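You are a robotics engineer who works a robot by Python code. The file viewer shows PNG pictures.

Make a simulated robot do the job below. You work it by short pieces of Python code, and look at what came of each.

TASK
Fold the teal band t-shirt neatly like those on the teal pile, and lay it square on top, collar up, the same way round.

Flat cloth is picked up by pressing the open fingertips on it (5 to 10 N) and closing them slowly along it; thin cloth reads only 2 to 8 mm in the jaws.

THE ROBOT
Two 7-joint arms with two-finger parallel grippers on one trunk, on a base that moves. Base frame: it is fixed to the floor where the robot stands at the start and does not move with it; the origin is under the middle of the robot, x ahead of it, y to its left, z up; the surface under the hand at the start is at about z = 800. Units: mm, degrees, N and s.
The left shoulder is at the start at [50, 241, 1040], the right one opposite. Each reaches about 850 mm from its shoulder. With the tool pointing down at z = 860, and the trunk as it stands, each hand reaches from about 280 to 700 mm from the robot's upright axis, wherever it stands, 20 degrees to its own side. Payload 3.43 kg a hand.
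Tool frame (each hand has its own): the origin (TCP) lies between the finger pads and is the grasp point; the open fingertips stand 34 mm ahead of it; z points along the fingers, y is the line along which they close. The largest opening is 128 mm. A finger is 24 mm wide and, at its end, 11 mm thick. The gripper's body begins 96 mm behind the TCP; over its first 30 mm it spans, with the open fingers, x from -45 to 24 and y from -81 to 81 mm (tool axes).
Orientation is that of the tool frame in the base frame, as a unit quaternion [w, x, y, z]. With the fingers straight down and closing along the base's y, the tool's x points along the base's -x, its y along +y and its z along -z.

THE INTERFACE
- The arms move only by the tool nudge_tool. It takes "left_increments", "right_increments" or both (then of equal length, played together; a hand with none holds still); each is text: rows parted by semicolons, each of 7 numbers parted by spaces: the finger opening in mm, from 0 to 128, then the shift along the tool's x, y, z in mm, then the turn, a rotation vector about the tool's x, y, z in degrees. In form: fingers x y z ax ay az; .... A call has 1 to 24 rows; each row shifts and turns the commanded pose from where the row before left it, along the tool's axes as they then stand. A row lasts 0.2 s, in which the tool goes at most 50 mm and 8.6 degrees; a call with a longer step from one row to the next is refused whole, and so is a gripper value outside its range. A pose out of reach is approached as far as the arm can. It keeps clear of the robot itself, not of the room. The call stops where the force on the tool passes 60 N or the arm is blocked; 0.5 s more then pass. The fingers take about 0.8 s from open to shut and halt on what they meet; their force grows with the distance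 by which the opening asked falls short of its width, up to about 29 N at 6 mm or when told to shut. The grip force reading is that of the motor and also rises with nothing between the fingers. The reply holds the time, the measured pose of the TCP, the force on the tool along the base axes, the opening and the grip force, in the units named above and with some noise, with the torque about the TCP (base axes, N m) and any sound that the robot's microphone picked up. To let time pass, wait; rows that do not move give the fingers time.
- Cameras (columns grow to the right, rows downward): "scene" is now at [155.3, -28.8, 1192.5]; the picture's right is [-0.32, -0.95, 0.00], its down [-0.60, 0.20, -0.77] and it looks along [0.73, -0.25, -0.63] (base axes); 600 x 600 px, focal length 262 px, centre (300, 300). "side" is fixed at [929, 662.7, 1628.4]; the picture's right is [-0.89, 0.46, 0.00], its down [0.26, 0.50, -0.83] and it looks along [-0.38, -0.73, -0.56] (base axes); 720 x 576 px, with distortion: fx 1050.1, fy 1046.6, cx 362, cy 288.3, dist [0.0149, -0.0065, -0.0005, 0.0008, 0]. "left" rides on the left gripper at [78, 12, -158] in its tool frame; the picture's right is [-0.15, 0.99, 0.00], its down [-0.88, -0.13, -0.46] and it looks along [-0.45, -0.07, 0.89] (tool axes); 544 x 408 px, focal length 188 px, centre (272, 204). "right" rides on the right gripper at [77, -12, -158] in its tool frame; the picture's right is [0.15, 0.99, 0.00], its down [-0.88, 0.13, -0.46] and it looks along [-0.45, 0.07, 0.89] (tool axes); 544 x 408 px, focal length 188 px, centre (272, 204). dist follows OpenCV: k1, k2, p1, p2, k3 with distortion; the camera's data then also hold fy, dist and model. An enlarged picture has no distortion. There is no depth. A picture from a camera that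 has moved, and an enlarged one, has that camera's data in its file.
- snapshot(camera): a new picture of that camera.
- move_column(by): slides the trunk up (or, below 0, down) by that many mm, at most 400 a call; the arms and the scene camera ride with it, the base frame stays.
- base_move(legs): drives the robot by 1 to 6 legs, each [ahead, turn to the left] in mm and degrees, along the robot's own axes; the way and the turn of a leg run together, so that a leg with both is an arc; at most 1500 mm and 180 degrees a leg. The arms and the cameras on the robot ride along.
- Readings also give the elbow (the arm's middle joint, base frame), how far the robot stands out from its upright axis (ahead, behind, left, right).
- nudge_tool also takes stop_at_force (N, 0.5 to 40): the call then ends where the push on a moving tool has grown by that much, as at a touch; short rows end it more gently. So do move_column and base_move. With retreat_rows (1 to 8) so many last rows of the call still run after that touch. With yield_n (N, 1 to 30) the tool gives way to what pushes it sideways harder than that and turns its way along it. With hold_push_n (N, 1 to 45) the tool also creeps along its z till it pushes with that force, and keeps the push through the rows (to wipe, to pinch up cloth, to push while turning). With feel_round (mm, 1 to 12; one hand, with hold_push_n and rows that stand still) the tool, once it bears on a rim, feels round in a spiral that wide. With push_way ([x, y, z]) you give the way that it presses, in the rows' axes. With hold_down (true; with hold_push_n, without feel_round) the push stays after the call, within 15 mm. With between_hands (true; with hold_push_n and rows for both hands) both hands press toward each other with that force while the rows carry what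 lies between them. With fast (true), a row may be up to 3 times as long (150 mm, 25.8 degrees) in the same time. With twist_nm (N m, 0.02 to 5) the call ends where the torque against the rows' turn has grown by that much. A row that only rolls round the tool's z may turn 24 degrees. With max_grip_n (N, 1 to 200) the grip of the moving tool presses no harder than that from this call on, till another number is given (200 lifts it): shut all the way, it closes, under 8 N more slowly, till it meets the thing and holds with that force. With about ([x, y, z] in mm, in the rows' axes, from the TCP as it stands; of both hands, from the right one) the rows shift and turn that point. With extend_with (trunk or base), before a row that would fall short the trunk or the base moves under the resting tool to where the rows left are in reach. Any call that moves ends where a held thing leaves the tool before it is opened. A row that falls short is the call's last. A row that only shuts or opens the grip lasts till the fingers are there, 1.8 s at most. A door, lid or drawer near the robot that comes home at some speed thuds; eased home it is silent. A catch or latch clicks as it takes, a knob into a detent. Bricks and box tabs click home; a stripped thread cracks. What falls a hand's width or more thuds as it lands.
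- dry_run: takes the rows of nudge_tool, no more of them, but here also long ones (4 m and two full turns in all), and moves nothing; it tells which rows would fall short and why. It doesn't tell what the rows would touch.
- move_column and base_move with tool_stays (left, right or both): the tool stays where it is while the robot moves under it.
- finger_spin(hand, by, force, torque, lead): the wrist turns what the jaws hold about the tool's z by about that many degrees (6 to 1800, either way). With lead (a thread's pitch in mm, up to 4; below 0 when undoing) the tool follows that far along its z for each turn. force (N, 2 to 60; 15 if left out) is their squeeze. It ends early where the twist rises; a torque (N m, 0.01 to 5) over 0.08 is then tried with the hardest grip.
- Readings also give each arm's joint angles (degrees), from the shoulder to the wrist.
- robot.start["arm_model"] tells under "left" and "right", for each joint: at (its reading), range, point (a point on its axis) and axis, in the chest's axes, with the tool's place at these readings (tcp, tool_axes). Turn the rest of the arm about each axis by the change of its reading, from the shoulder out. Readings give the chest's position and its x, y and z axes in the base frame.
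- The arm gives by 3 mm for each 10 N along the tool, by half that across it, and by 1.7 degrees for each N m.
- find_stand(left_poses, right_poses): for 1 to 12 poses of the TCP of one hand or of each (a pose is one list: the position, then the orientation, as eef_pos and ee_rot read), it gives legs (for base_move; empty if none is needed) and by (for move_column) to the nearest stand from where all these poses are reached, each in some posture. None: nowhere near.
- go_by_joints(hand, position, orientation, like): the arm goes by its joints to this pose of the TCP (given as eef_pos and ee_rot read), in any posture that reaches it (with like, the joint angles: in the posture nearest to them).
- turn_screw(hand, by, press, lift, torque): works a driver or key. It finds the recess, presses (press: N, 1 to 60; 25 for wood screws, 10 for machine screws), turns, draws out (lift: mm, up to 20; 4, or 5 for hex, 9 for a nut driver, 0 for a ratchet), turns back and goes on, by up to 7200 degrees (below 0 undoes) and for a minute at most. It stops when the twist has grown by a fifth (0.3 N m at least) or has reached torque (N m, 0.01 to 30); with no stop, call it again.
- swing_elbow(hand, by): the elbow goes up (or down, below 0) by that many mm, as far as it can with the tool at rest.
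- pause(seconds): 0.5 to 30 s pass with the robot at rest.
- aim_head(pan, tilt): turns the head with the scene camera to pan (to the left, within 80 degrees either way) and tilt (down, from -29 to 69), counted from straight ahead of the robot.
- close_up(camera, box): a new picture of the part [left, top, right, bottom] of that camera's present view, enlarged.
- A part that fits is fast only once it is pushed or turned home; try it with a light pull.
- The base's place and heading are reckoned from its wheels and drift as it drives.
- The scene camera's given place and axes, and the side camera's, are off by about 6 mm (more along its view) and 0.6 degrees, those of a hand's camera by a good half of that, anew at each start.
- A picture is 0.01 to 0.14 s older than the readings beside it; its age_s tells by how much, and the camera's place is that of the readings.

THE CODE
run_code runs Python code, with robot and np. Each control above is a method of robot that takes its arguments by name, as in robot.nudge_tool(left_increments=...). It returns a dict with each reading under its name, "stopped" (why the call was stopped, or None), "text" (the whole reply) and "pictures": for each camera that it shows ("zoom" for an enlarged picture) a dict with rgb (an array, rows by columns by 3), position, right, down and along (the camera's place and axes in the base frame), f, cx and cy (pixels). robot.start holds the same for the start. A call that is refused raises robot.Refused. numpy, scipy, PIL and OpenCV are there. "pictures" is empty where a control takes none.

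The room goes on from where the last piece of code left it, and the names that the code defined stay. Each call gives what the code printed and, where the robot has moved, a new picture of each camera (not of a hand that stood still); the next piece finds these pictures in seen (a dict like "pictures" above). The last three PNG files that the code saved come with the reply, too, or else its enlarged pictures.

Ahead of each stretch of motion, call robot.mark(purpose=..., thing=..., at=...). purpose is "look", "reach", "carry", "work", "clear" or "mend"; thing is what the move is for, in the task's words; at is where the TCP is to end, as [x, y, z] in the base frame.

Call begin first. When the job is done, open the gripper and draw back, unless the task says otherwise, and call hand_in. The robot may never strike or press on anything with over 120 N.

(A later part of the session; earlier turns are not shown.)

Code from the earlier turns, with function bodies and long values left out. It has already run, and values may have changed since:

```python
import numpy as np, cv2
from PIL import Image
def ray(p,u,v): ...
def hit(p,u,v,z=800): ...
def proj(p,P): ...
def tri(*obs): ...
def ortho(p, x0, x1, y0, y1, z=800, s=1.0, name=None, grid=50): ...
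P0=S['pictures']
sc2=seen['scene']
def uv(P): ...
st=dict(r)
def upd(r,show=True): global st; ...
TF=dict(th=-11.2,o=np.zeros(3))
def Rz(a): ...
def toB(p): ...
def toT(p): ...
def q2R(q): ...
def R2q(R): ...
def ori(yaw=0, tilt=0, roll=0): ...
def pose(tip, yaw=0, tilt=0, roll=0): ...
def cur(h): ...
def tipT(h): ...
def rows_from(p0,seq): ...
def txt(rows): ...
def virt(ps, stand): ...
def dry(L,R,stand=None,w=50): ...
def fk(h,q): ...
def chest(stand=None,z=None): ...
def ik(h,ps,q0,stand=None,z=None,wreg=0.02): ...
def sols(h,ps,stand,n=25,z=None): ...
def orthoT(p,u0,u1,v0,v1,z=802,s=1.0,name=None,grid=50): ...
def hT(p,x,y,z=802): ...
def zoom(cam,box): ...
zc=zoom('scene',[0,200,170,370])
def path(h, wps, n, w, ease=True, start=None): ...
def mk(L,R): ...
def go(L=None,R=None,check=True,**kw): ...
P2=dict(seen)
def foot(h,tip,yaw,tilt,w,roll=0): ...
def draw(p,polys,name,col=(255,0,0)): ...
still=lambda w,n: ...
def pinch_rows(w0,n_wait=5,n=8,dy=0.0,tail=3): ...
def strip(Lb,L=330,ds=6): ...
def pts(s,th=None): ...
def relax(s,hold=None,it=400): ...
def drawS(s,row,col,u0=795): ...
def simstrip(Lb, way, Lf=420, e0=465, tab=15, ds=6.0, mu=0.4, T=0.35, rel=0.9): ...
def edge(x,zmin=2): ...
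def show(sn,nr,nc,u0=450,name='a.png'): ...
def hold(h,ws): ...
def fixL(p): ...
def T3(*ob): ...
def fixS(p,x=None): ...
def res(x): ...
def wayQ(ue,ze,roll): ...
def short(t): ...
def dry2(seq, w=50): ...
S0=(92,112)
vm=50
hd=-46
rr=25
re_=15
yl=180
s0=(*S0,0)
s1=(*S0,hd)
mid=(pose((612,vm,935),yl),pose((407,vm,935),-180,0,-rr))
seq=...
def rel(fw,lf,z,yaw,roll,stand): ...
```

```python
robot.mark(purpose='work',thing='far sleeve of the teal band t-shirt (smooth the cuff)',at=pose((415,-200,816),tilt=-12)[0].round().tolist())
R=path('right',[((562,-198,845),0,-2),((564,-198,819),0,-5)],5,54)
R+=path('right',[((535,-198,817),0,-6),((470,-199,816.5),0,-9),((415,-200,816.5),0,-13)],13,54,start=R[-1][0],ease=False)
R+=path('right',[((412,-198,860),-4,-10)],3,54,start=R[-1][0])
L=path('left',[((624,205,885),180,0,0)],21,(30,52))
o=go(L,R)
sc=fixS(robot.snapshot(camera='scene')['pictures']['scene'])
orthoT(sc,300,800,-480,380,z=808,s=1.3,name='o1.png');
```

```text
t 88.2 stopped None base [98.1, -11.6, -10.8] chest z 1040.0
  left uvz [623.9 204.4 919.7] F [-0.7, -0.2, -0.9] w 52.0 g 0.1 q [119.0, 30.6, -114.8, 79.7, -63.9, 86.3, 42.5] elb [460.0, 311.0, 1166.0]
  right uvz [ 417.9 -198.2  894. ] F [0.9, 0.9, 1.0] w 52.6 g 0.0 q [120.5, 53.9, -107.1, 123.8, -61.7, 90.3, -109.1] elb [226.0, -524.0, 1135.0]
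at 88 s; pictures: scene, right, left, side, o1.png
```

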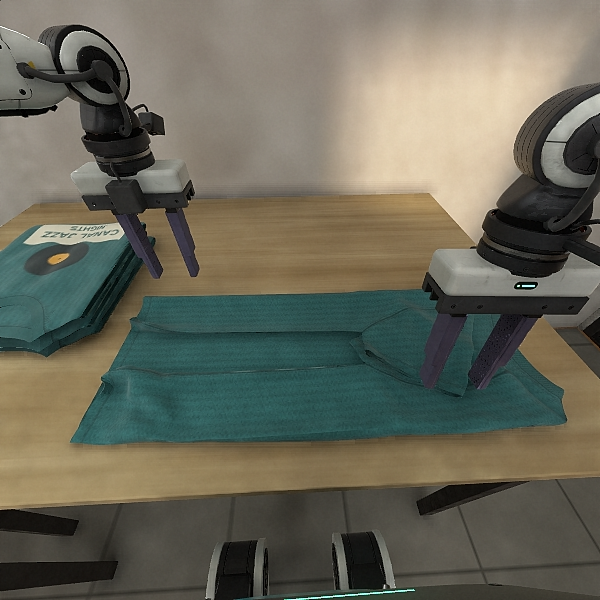

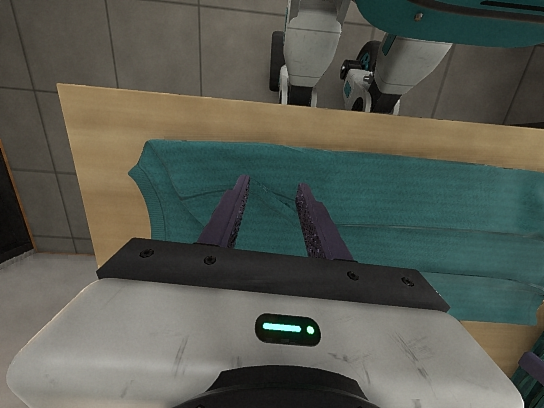

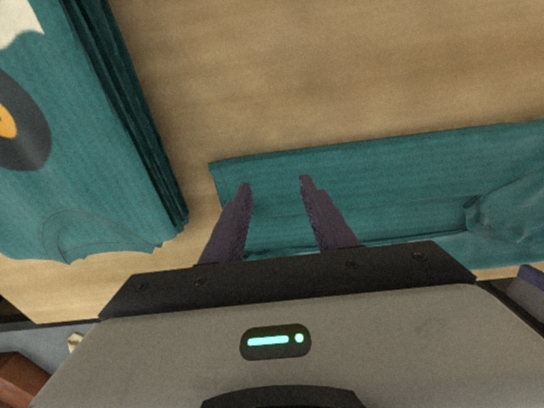

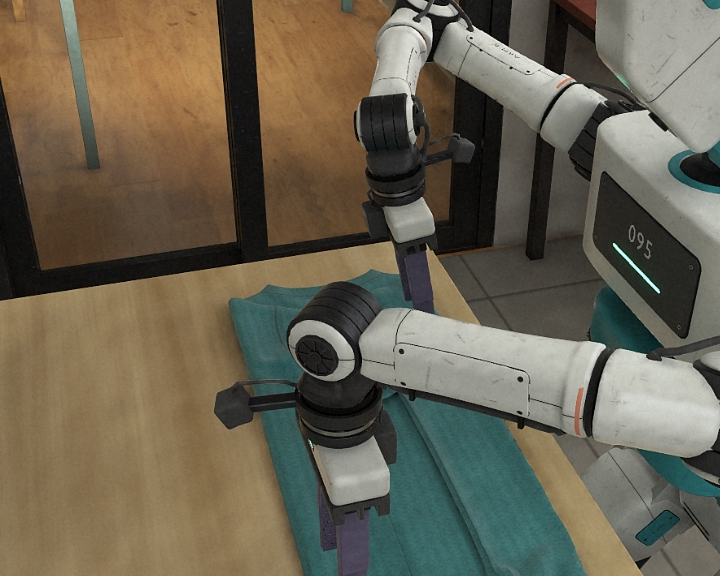

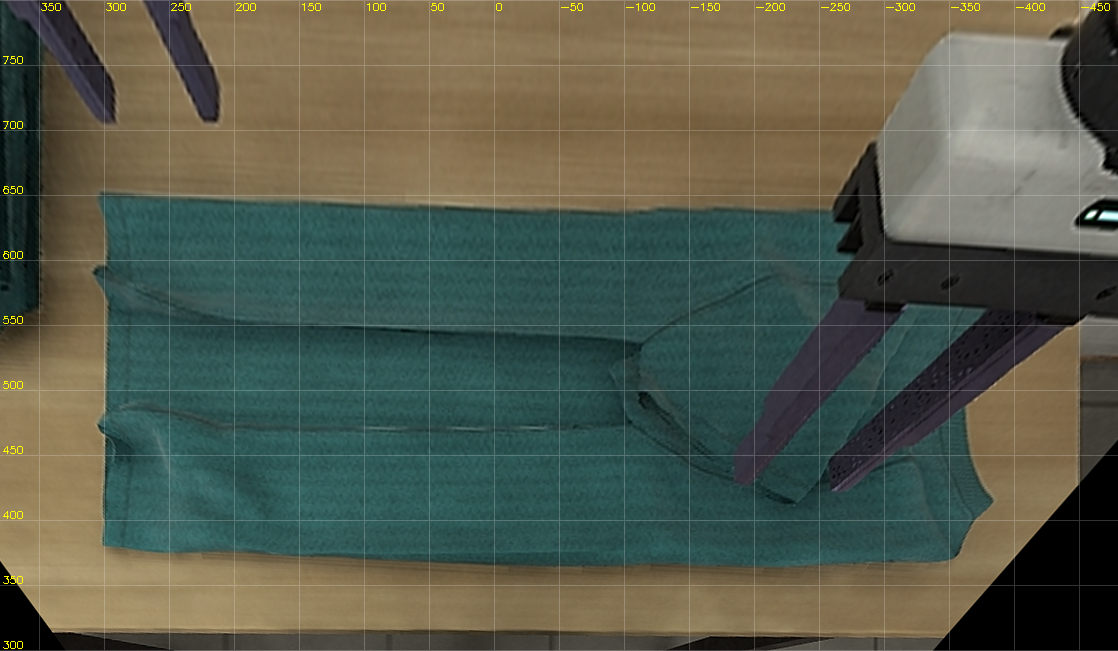

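```python
print('red table leg foot',hT(P0['side'],535,258,0) , hT(seen['side'],535,258,0))
print('red top corner',[hT(seen['side'],556,12,z).tolist() for z in (700,750,800)])
s2f=fixS(sc2)
print('grey corner',T3((s2f,147,322),(fixL(P0['left']),449,104)))
for z in (740,760): print(z,'grey edge',hT(s2f,147,322,z),hT(s2f,0,419,z),hT(s2f,17,240,z))
print('grey leg foot',hT(s2f,205,471,0),'table legs',hT(s2f,198,422,0),hT(fixS(P0['scene']),410,512,0))
i1=orthoT(P0['right'],-900,700,-1200,900,z=0,s=0.45,grid=100)
i2=orthoT(P2['right'],-900,700,-1200,900,z=0,s=0.45,grid=100)
Image.fromarray(i1).save('a.png');Image.fromarray(i2).save('b.png')
```

```text
red table leg foot [ -419.9 -1494.6     0. ] [ -419.9 -1494.6     0. ]
red top corner [[-445.3, -1577.8, 700.0], [-379.1, -1448.1, 750.0], [-313.0, -1318.4, 800.0]]
grey corner (array([303.4, 548.8, 806.4]), array([1.6, 1.6]))
740 grey edge [329.4 636.  740. ] [ 46.5 629.4 740. ] [ 325.4 1474.2  740. ]
760 grey edge [321.4 610.4 760. ] [ 51.1 604.  760. ] [ 317.6 1410.9  760. ]
grey leg foot [249.6 598.3   0. ] table legs [366.6 779.1   0. ] [ 350.6 -407.5    0. ]
at 88 s; pictures: a.png, b.png
```

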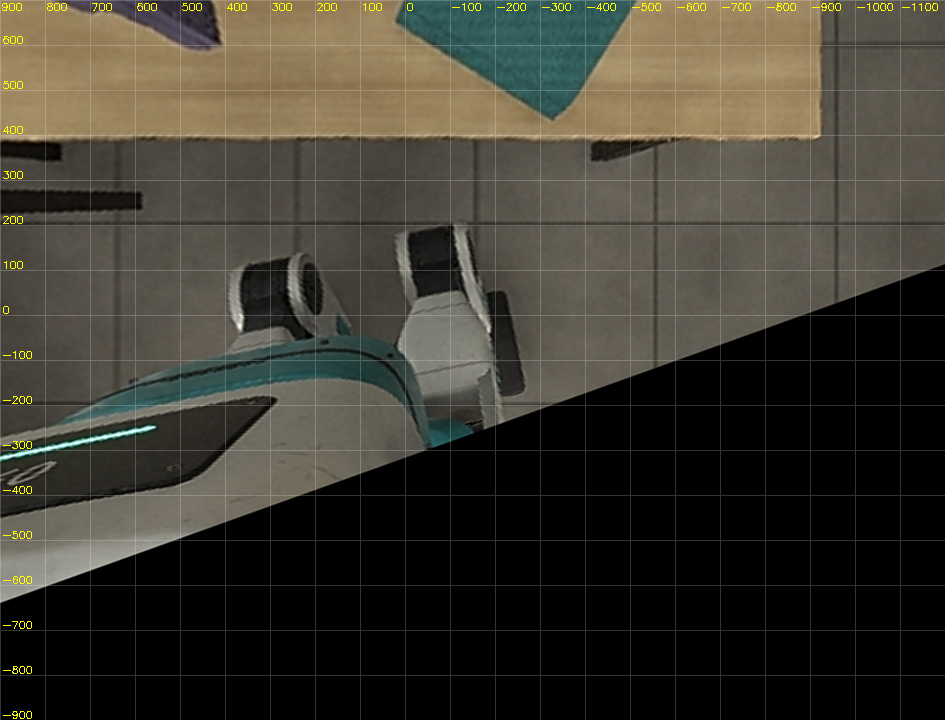

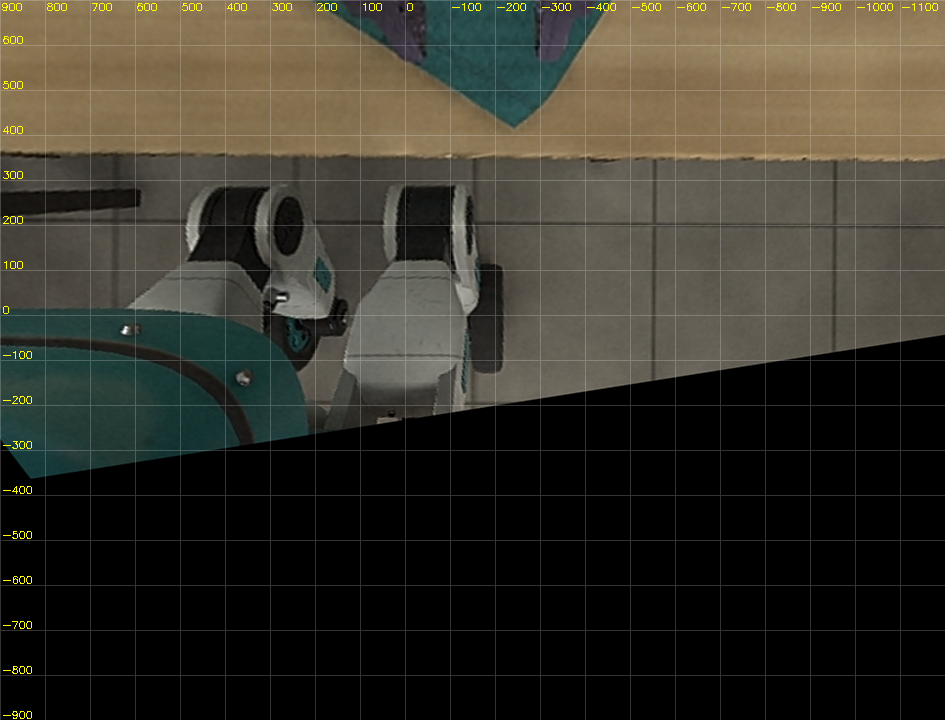

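```python
robot.mark(purpose='reach',thing='hem of the teal band t-shirt',at=pose((413,268,806))[0].round().tolist())
o=upd(robot.base_move(legs=[[-40,-45],[-146,0],[40,44.6],[97,0]]))
x,y,hd=st['robot x, y, heading']; print(toT([x,y,0]),hd-TF['th'])
sc=fixS(robot.snapshot(camera='scene')['pictures']['scene'])
orthoT(sc,280,950,-480,700,z=806,s=1,name='o1.png');
```

```text
t 94.6 stopped None base [110.9, 93.4, -11.8] chest z 1040.0
  left uvz [619.2 300.  918.9] F [0.2, 1.0, -2.0] w 52.0 g 0.0 q [118.9, 30.6, -114.7, 79.7, -64.0, 86.3, 42.5] elb [477.0, 408.0, 1166.0]
  right uvz [407.9 -99.7 893.7] F [-1.3, -0.6, 1.7] w 52.6 g 0.1 q [120.4, 53.8, -107.0, 123.8, -61.7, 90.3, -109.1] elb [233.0, -423.0, 1135.0]
[ 90.64643832 113.16180106   0.        ] -0.6000000000000014
at 95 s; pictures: scene, right, left, side, o1.png
```

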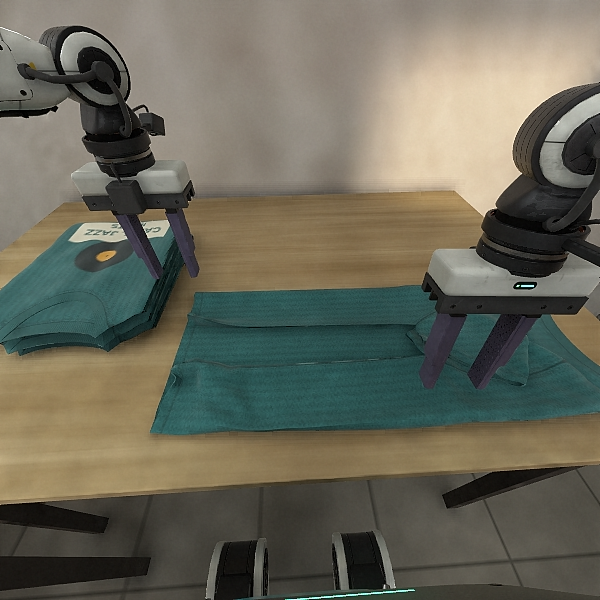

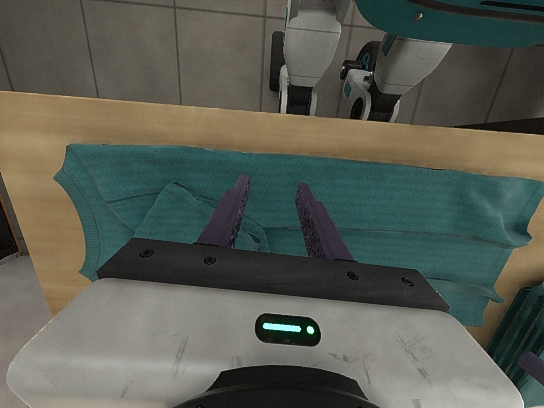

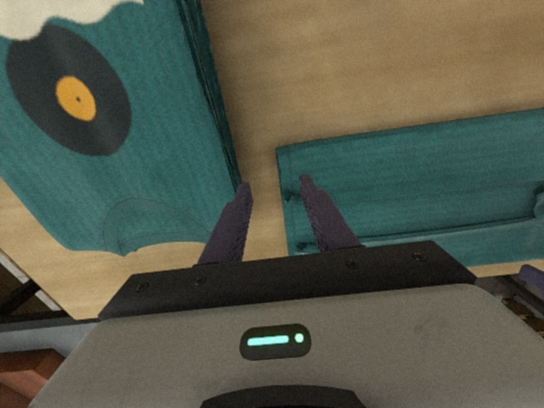

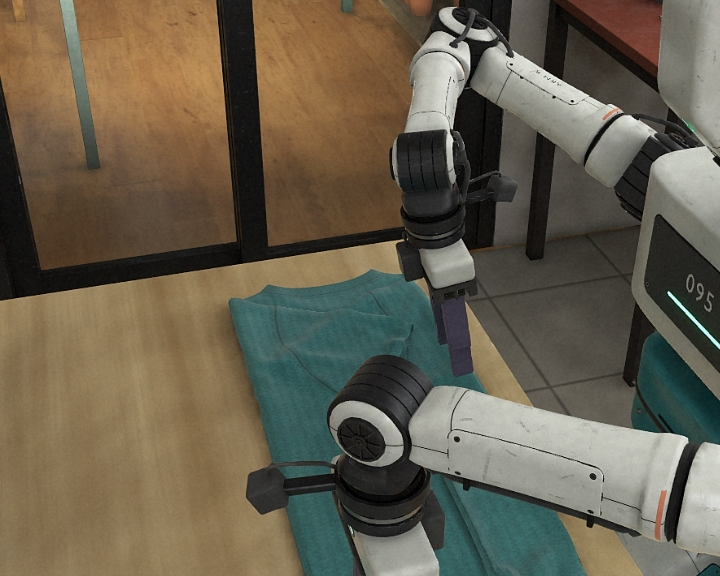

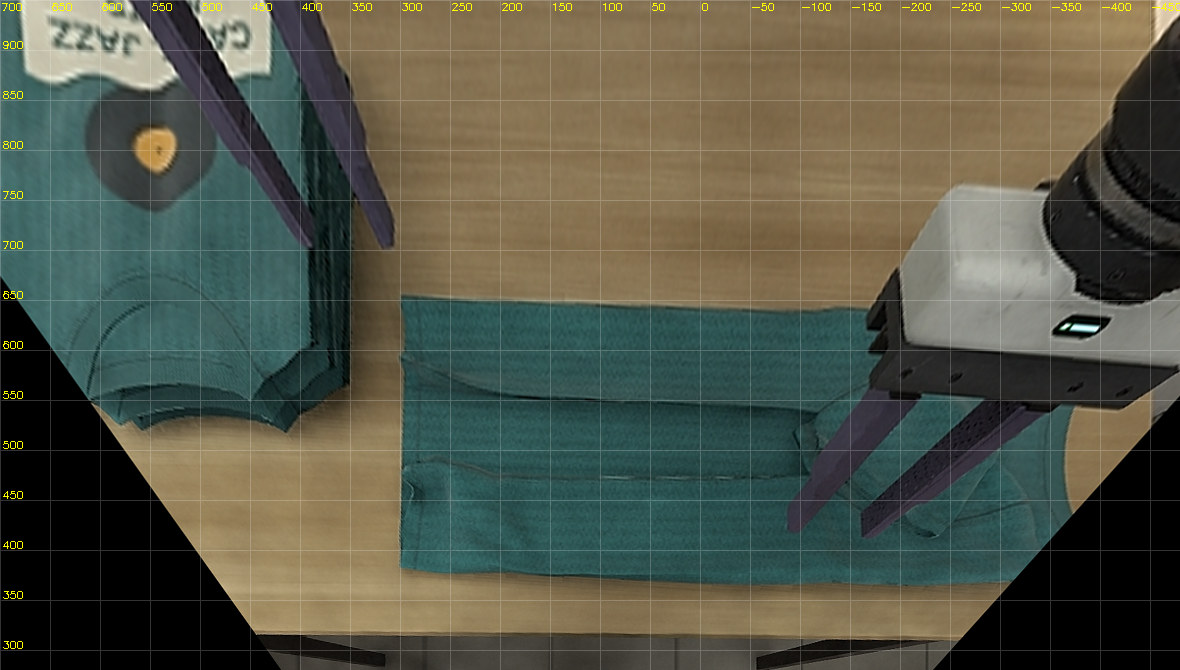

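```python
R=path('right',[((412,-20,875),-62,-5),((414,130,875),-124,0),((415,264,838),-180,0)],24,(53,50),ease=False)
L=path('left',[((620,300,885),180),((621,264,838),180)],24,(52,50))
o=go(L,R)
```

```text
t 100.8 stopped None base [111.3, 93.2, -11.8] chest z 1039.1
  left uvz [621.1 264.3 871.9] F [1.0, -0.2, -2.6] w 49.2 g 0.0 q [114.2, 26.4, -115.3, 80.4, -66.1, 80.7, 47.7] elb [492.0, 384.0, 1148.0]
  right uvz [415.4 263.4 872.5] F [1.0, -0.2, 1.2] w 49.6 g 0.1 q [110.6, -14.4, -95.8, 82.2, -68.4, 82.2, 93.7] elb [402.0, -116.0, 1141.0]
at 101 s; pictures: scene, right, left, side
```

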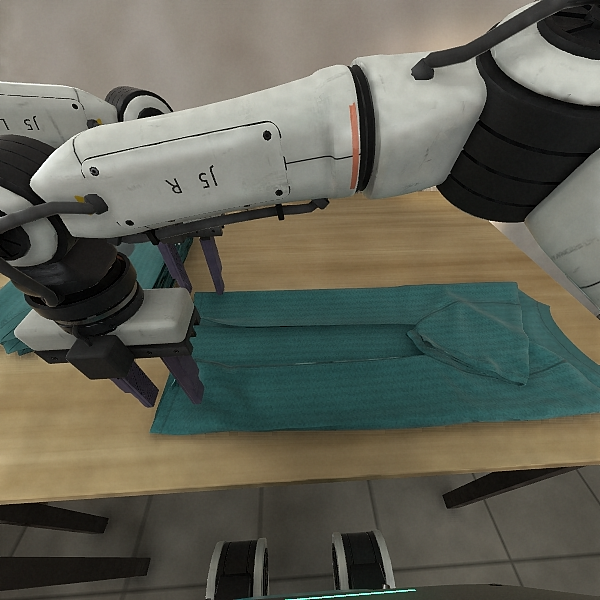

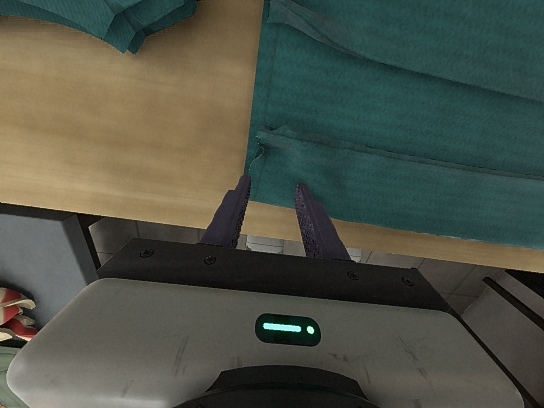

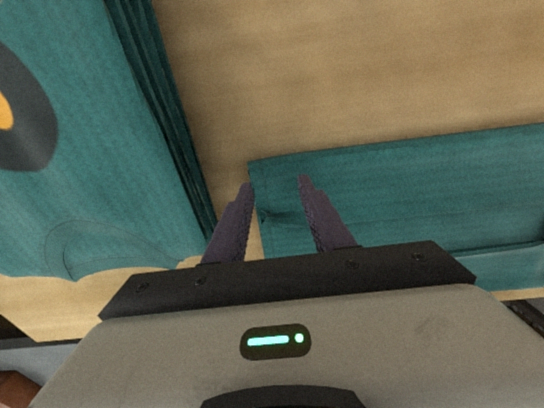

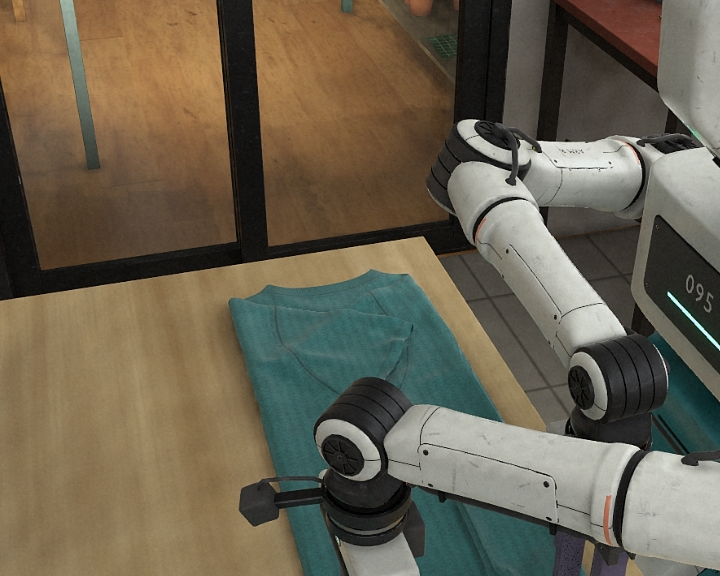

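```python
zl=fixL(zoom('left',[200,120,360,240])); zr=zoom('right',[190,110,350,230])
lc=fixL(seen['left']); rc=seen['right']
print('L',hT(lc,248,161,807),hT(lc,264,256,803),hT(lc,400,142,807),hT(lc,540,124,807))
print('R',hT(rc,264,2,803),hT(rc,246,170,805),hT(rc,260,203,807),hT(rc,400,231,807),hT(rc,540,248,807))
draw(zl,foot('left',(622,264,805),180,0,50),'a.png')
draw(zr,foot('right',(415,264,805),180,0,50),'b.png')
```

```text
L [649.9 293.5 807. ] [498.6 301.1 803. ] [645.9 117.8 807. ] [643.  -31.2 807. ]
R [572.7 294.  803. ] [419.7 296.7 805. ] [377.8 274.3 807. ] [362.3  68.9 807. ] [ 363.8 -156.2  807. ]
at 101 s; pictures: a.png, b.png
```

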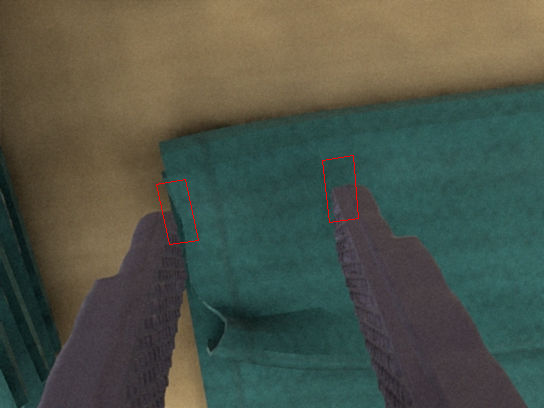

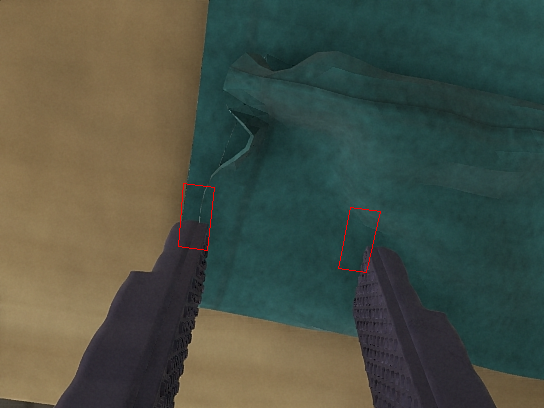

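```python
go(path('left',[((621,258,825),180),((621,258,808.5),180)],4,50),path('right',[((411,258,825),-180),((411,258,808.5),-180)],4,50))
robot.mark(purpose='work',thing='hem of the teal band t-shirt (pinch and fold up to the collar)',at=pose((605,-320,830),180)[0].round().tolist())
o=upd(robot.nudge_tool(left_increments=pinch_rows(50,7,10,18),right_increments=pinch_rows(50,7,10,18),hold_push_n=8))
print(tipT('left'),tipT('right'))
zl=zoom('left',[200,120,360,240]); zr=zoom('right',[190,110,350,230])
```

```text
t 102.8 stopped None base [111.3, 93.3, -11.8] chest z 1039.1
  left uvz [620.8 257.4 843.7] F [-1.3, 0.3, -3.0] w 49.2 g 0.0 q [111.5, 25.6, -116.1, 81.1, -67.8, 77.7, 49.1] elb [497.0, 379.0, 1136.0]
  right uvz [410.7 257.7 842.5] F [0.5, -1.9, 4.7] w 49.6 g 0.0 q [108.6, -14.0, -98.7, 85.7, -70.9, 78.8, 95.9] elb [406.0, -119.0, 1131.0]
t 106.9 stopped None base [111.4, 93.3, -11.8] chest z 1039.1
  left uvz [620.9 240.3 838.4] F [0.0, 2.6, 8.3] w 8.4 g 19.0 q [110.6, 23.2, -115.7, 80.6, -68.6, 76.9, 51.3] elb [499.9, 366.0, 1134.0]
  right uvz [410.6 242.  839.7] F [0.5, 3.5, 7.9] w 8.4 g 16.7 q [108.6, -10.8, -99.2, 89.7, -71.5, 77.6, 96.6] elb [407.0, -136.0, 1132.0]
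[621.18087925 240.43649579 804.40197344] [410.81201479 242.12054934 805.70088449]
at 107 s; pictures: scene, right, left, side, 202_zoom.png, 203_zoom.png
```

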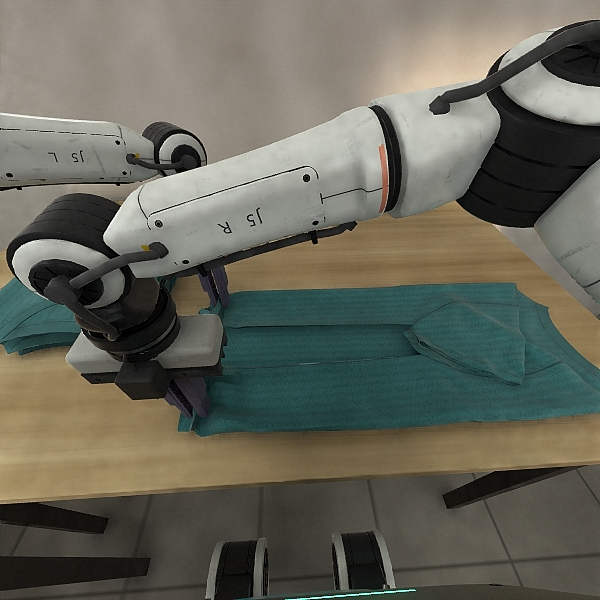

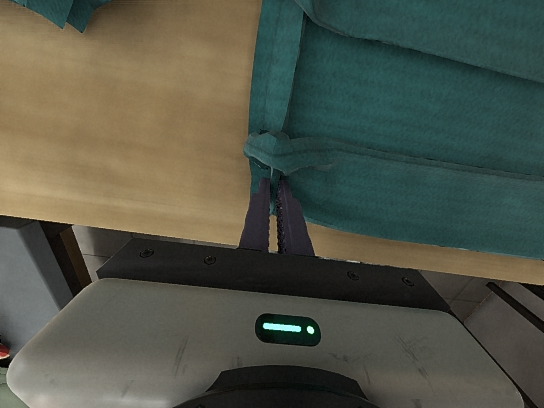

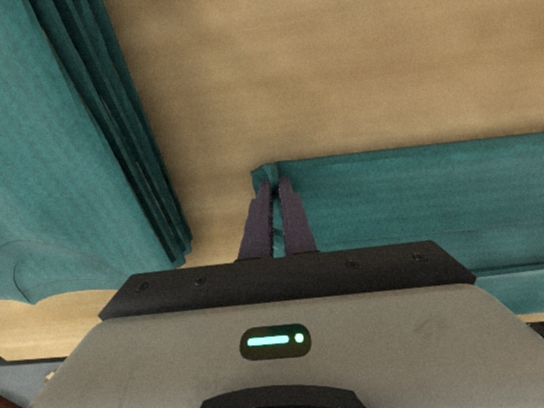

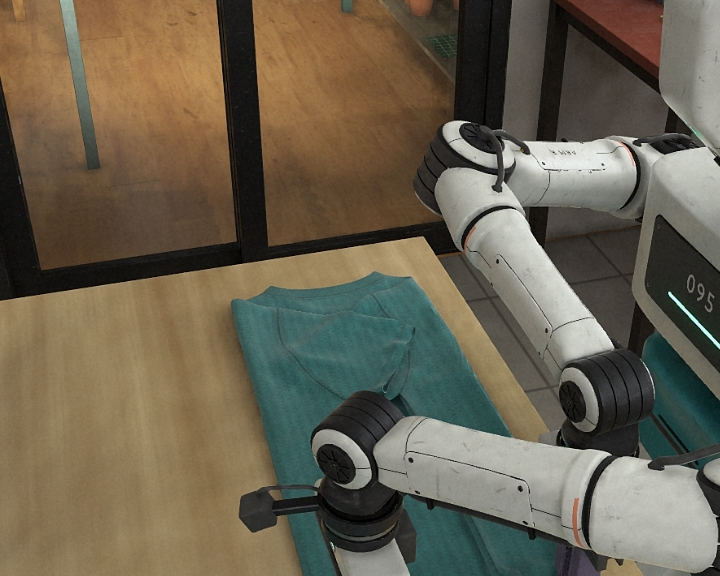

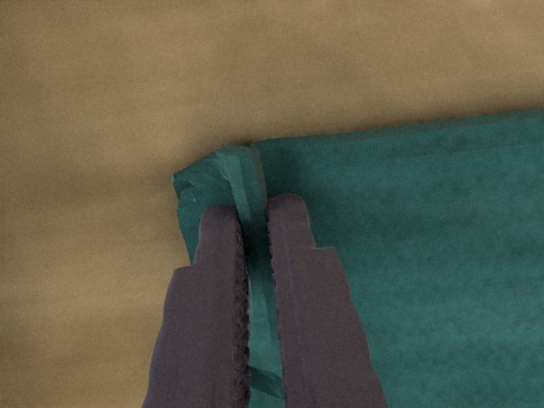

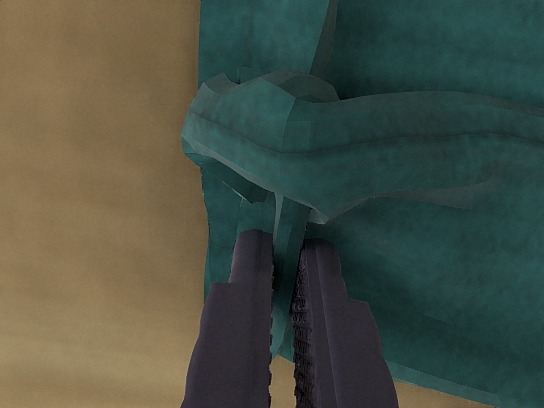

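```python
import glob
fs=sorted(glob.glob('*left*.png')); print(fs)
if fs: print(Image.open(fs[-1]).info)
```

```text
[]
at 107 s; pictures: none, as the robot has not moved
```

```python
ref=robot.snapshot(camera='left')['pictures']['left']; pL,RL=cur('left')
def camL(tcp,yaw,tilt=0,roll=0):
    R=Rz(TF['th'])*ori(yaw,tilt,roll); D=R*RL.inv(); q=dict(ref)
    q['position']=toB(tcp)+D.apply(ref['position']-pL)
    for k in ('right','down','along'): q[k]=D.apply(ref[k])
    return fixL(q)
def hitv(p,x,y,v):
    o=toT(p['position']); d=Rz(-TF['th']).apply(ray(p,x,y)); return (o+d*(v-o[1])/d[1]).round(1)
c54=camL((713.5,282.3,873.7),90); c61=camL((728.3,282.9,846.7),90)
for v in (345,352):
    print(v,[hitv(c54,x,y,v).tolist() for x,y in ((175,243),(174,258),(163,268),(386,213),(400,219),(417,236))])
    print(v,[hitv(c61,x,y,v).tolist() for x,y in ((177,254),(411,221),(426,232),(440,241))])
print(T3((c54,176,241),(fixS(zc),549,140)),T3((c54,386,213),(fixS(zc),343,467)))
sc=fixS(robot.snapshot(camera='scene')['pictures']['scene'])
print('neck',hT(sc,548,308),'far sh',hT(sc,517,283,812))
```

```text
345 [[862.3, 345.0, 826.1], [847.9, 345.0, 857.5], [853.4, 345.0, 872.9], [576.7, 345.0, 816.8], [568.7, 345.0, 833.9], [570.8, 345.0, 868.4]]
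345 [[861.7, 345.0, 824.3], [575.2, 345.0, 814.5], [573.7, 345.0, 837.3], [571.2, 345.0, 853.4]]
352 [[870.2, 352.0, 815.9], [855.1, 352.0, 848.9], [860.8, 352.0, 865.0], [570.5, 352.0, 806.1], [562.1, 352.0, 824.1], [564.2, 352.0, 860.2]]
352 [[868.9, 352.0, 815.3], [568.2, 352.0, 805.0], [566.6, 352.0, 829.0], [563.9, 352.0, 845.8]]
(array([883.7, 363.4, 794.7]), array([0.3, 0.3])) (array([566.8, 357.3, 801.5]), array([1.9, 1.9]))
neck [ 562.  -386.6  802. ] far sh [ 624.7 -361.1  812. ]
at 107 s; pictures: none, as the robot has not moved
```

```python
dz=4
def hem_pts(u0,yaw,rolls,pts_): return [((u0-12*(241-v)/588,v,805+z+dz),yaw,0,r_) for (v,z),r_ in zip(pts_,rolls)]
p1=[(220,45),(155,125),(55,195)]
L=path('left',hem_pts(621,180,(0,0,0),p1),13,0); R=path('right',hem_pts(411,-180,(-4,-14,-26),p1),13,0)
x,y,hd=st['robot x, y, heading']; S0=tuple(toT([x,y,0])[:2]); s0=(*S0,hd-TF['th']); s1=(*S0,-47)
p2=[(-55,226),(-170,190),(-268,110),(-322,50),(-340,22)]
l2=[pose(*w) for w in hem_pts(621,180,(0,3,8,13,15),p2)]; r2=[pose(*w) for w in hem_pts(411,-180,(-20,-12,-5,0,0),p2)]
seq=[(L[6][0],R[6][0],s0),(L[-1][0],R[-1][0],s0),(L[-1][0],R[-1][0],(*S0,-23)),(L[-1][0],R[-1][0],s1)]+[(a_,b_,s1) for a_,b_ in zip(l2,r2)]
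res_=dry2(seq,w=0); print(res_)
if res_=='ok':
    o=go(L,R); print(tipT('left'),tipT('right'))
```

```text
l r2 the arm would meet the robot's body 9.0
at 107 s; pictures: scene, side
```

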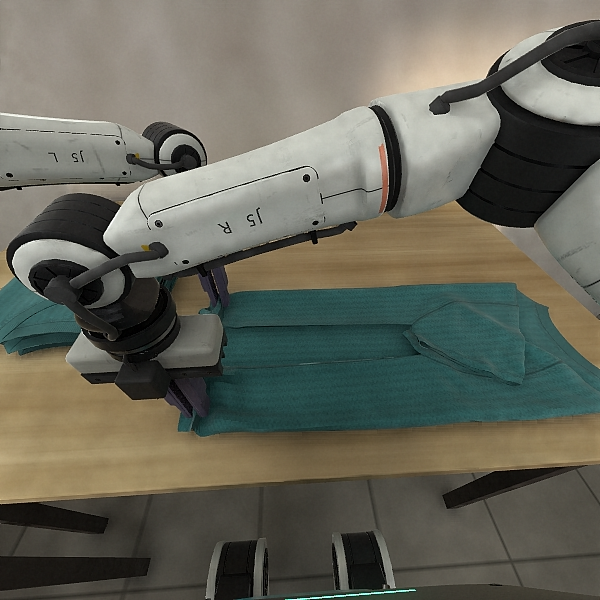

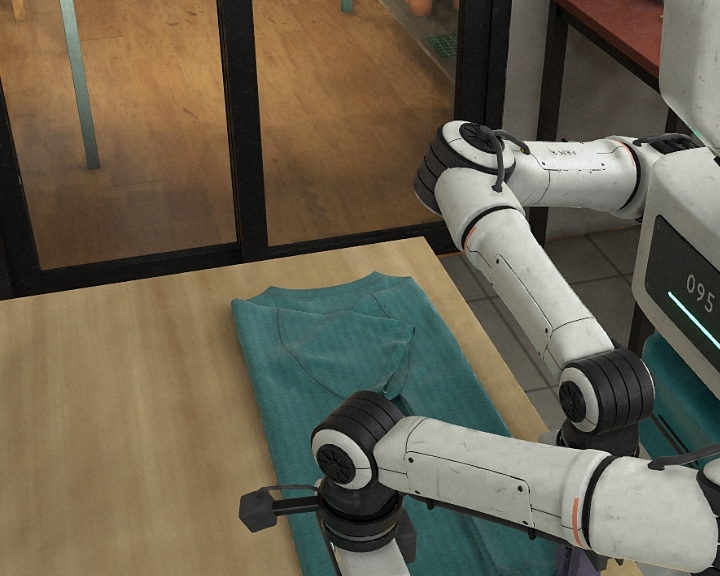

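```python
p1=[(220,45),(160,120),(68,186)]
L=path('left',hem_pts(621,180,(0,1,3),p1),13,0); R=path('right',hem_pts(411,-180,(-4,-15,-28),p1),13,0)
seq=[(L[6][0],R[6][0],s0),(L[-1][0],R[-1][0],s0),(L[-1][0],R[-1][0],(*S0,-23)),(L[-1][0],R[-1][0],s1)]+[(a_,b_,s1) for a_,b_ in zip(l2,r2)]
res_=dry2(seq,w=0); print(res_)
if res_=='ok':
    o=go(L,R); print(tipT('left'),tipT('right'))
```

```text
ok
t 110.0 stopped None base [111.3, 93.3, -11.8] chest z 1039.1
  left uvz [ 618.1   69.4 1023.8] F [1.6, 1.8, -2.6] w 8.4 g 19.0 q [119.1, -9.2, -102.8, 36.9, -56.4, 100.9, 47.2] elb [456.0, 197.0, 1183.0]
  right uvz [ 408.6   51.1 1022. ] F [-0.9, 1.1, 1.7] w 7.6 g 15.3 q [112.1, 44.7, -74.8, 119.9, -55.5, 80.2, 81.9] elb [280.0, -398.1, 1132.0]
[617.79259651  67.57235601 989.84927285] [408.43821342  66.8503086  991.8440665 ]
at 110 s; pictures: scene, right, left, side
```

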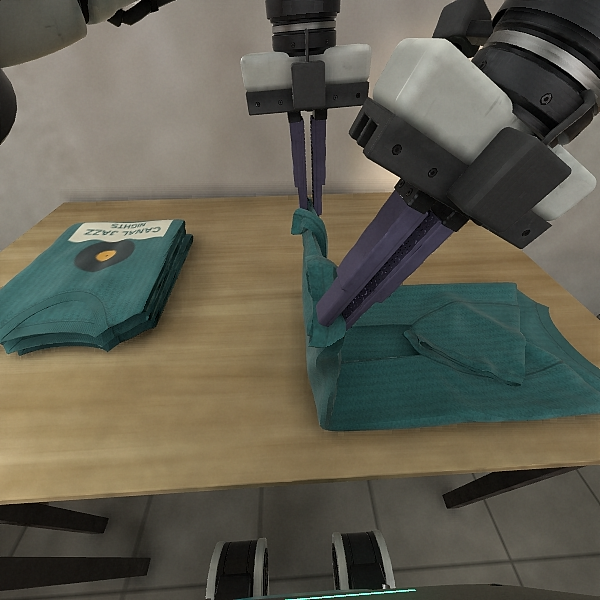

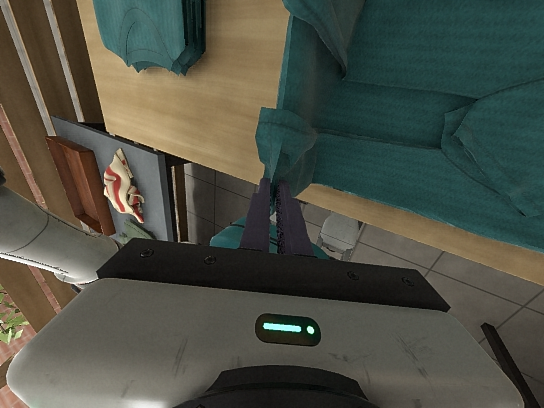

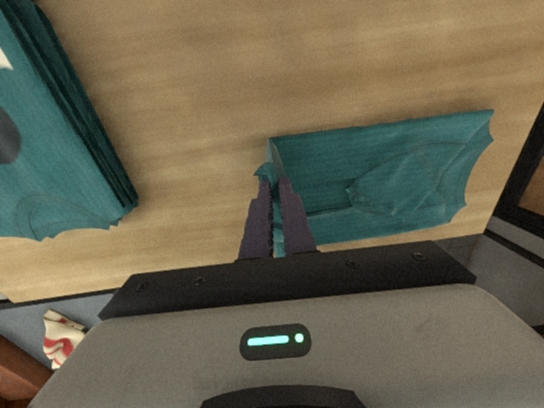

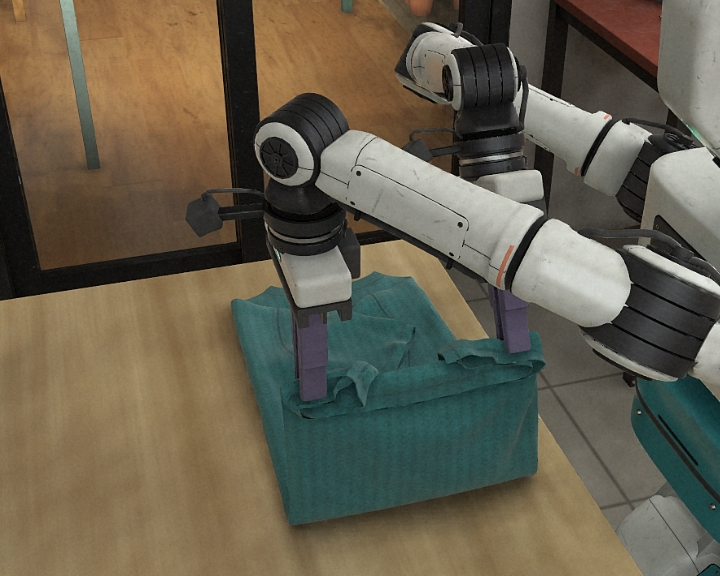

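```python
o=upd(robot.base_move(legs=[[0,-46.4]],tool_stays='both'))
x,y,hd=st['robot x, y, heading']; print(toT([x,y,0]),hd-TF['th']); print(tipT('left'),tipT('right')); print(o['text'][:200])
```

```text
t 118.7 stopped None base [109.9, 90.3, -57.8] chest z 1040.1
  left uvz [ 619.    70.3 1023.7] F [0.0, -0.6, -2.6] w 8.4 g 19.2 q [143.8, 64.7, -116.2, 100.9, -63.2, 105.9, 82.3] elb [623.0, 242.0, 1155.0]
  right uvz [ 408.5   51.6 1021.3] F [0.3, -2.2, 0.4] w 7.6 g 14.8 q [109.3, -9.3, -74.5, 78.0, -53.9, 85.4, 47.3] elb [142.0, -283.0, 1145.0]
[ 90.26760966 109.92660573   0.        ] -46.599999999999994
[618.73253103  68.53928139 989.74582705] [408.23174394  67.45211632 991.21259395]
time_s: 118.7
left_eef_pos: [620.9, -51.3, 1023.7]
left_ee_rot: [0.025, 0.995, -0.097, -0.007]
left_wrist_force: [0.0, -0.6, -2.6]
left_torque: [0.06, 0.05, 0.19]
left_width: 8.4
left_grip_force: 19.2
at 119 s; pictures: scene, side
```

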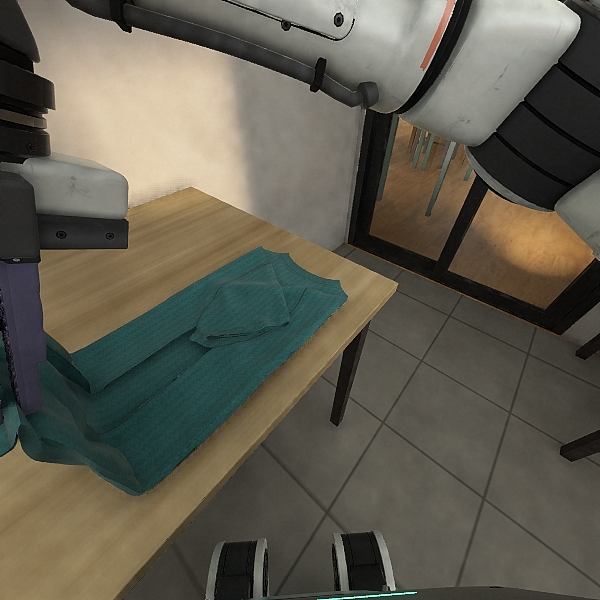

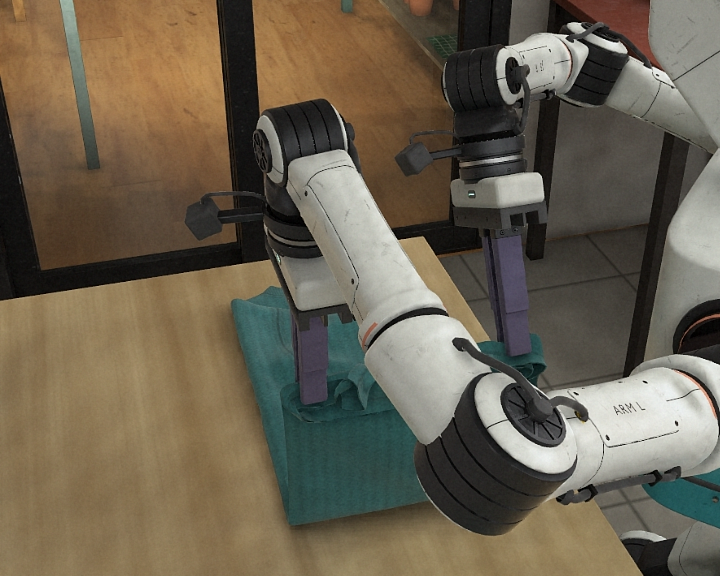

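```python
sc=fixS(seen['scene']); lc=fixL(robot.snapshot(camera='left')['pictures']['left']); rc=robot.snapshot(camera='right')['pictures']['right']
print('scene neck',hT(sc,288,253),hT(sc,339,280),'sh',hT(sc,261,246,812),hT(sc,348,299,807),'edge',hT(sc,250,390,807),hT(sc,180,465,807),'table',hT(sc,398,283,799))
i1=orthoT(lc,300,720,-450,100,z=806,s=1.6,grid=50); i2=orthoT(sc,300,720,-450,100,z=806,s=1.6,grid=50)
Image.fromarray(np.vstack([i1,i2])).save('a.png')
```

```text
scene neck [ 563.2 -393.1  802. ] [ 411.1 -388.8  802. ] sh [ 624.4 -362.7  812. ] [ 362.3 -347.6  807. ] edge [370.2 -95.1 807. ] [364.   25.3 807. ] table [ 309.9 -463.7  799. ]
at 119 s; pictures: a.png
```

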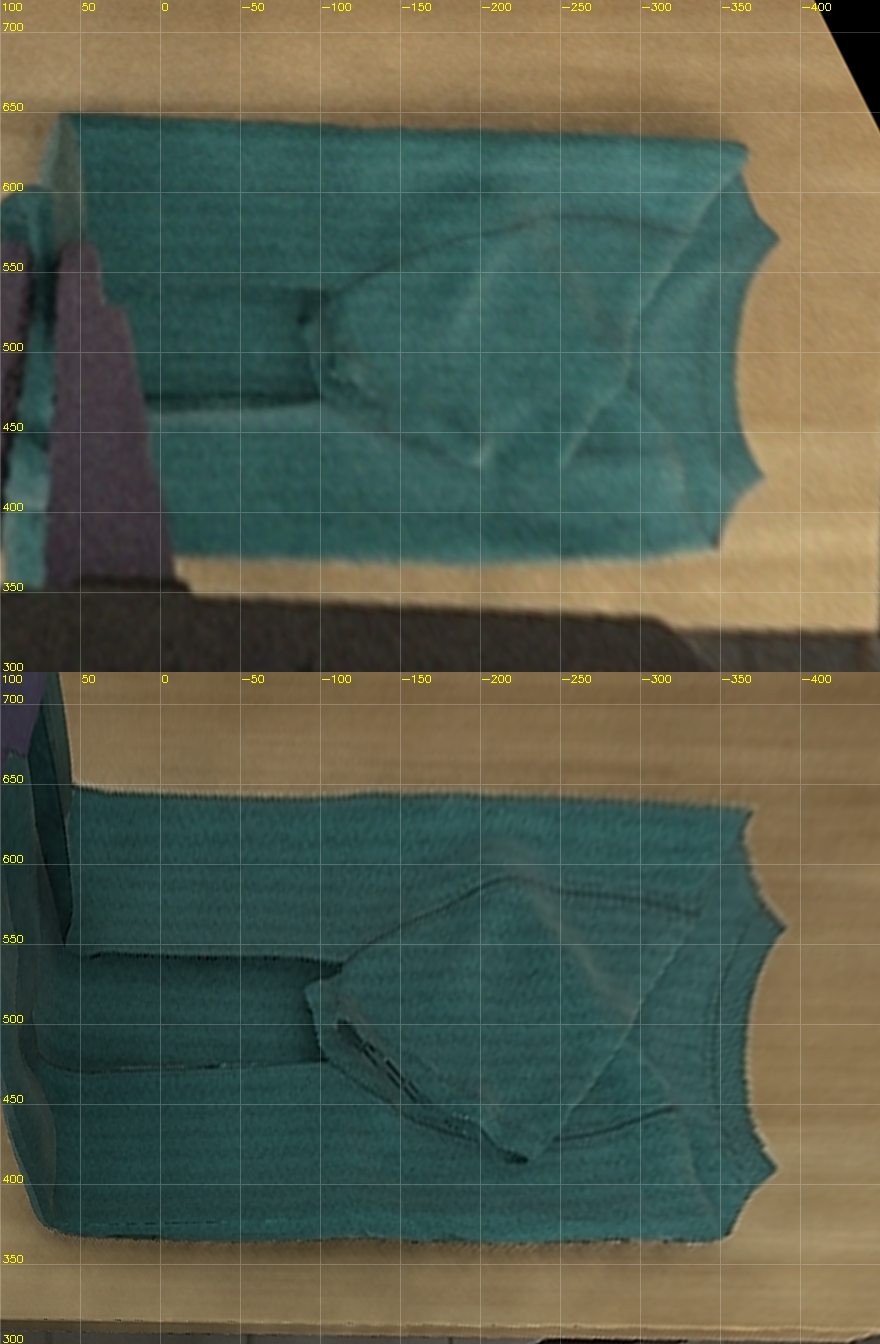

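```python
dz=0
p2l=[(-55,222),(-170,188),(-270,108),(-324,50),(-343,20)]; p2r=[(-53,222),(-167,188),(-265,108),(-318,50),(-337,20)]
L=path('left',hem_pts(621,180,(0,3,8,13,15),p2l),20,0); R=path('right',hem_pts(411,-180,(-20,-12,-5,0,0),p2r),20,0)
o=go(L,R); print(tipT('left'),tipT('right'))
sc=fixS(robot.snapshot(camera='scene')['pictures']['scene'])
orthoT(sc,300,720,-450,100,z=812,s=1.8,grid=50,name='o1.png');
```

```text
t 124.0 stopped None base [109.8, 90.3, -57.8] chest z 1039.9
  left uvz [ 609.2 -334.   858.7] F [-0.5, 1.2, -1.8] w 8.2 g 18.3 q [99.7, 1.3, -110.8, 29.2, -62.6, 74.2, 71.9] elb [495.0, -89.0, 1085.0]
  right uvz [ 398.7 -336.8  859.7] F [-0.8, 0.1, 2.1] w 7.4 g 13.6 q [97.7, 17.7, -91.9, 72.5, -83.2, 92.6, 8.1] elb [28.0, -372.0, 1079.0]
[ 609.16761542 -342.97974622  825.89705061] [ 398.70586252 -336.77138416  825.7       ]
at 124 s; pictures: scene, right, left, side, o1.png
```

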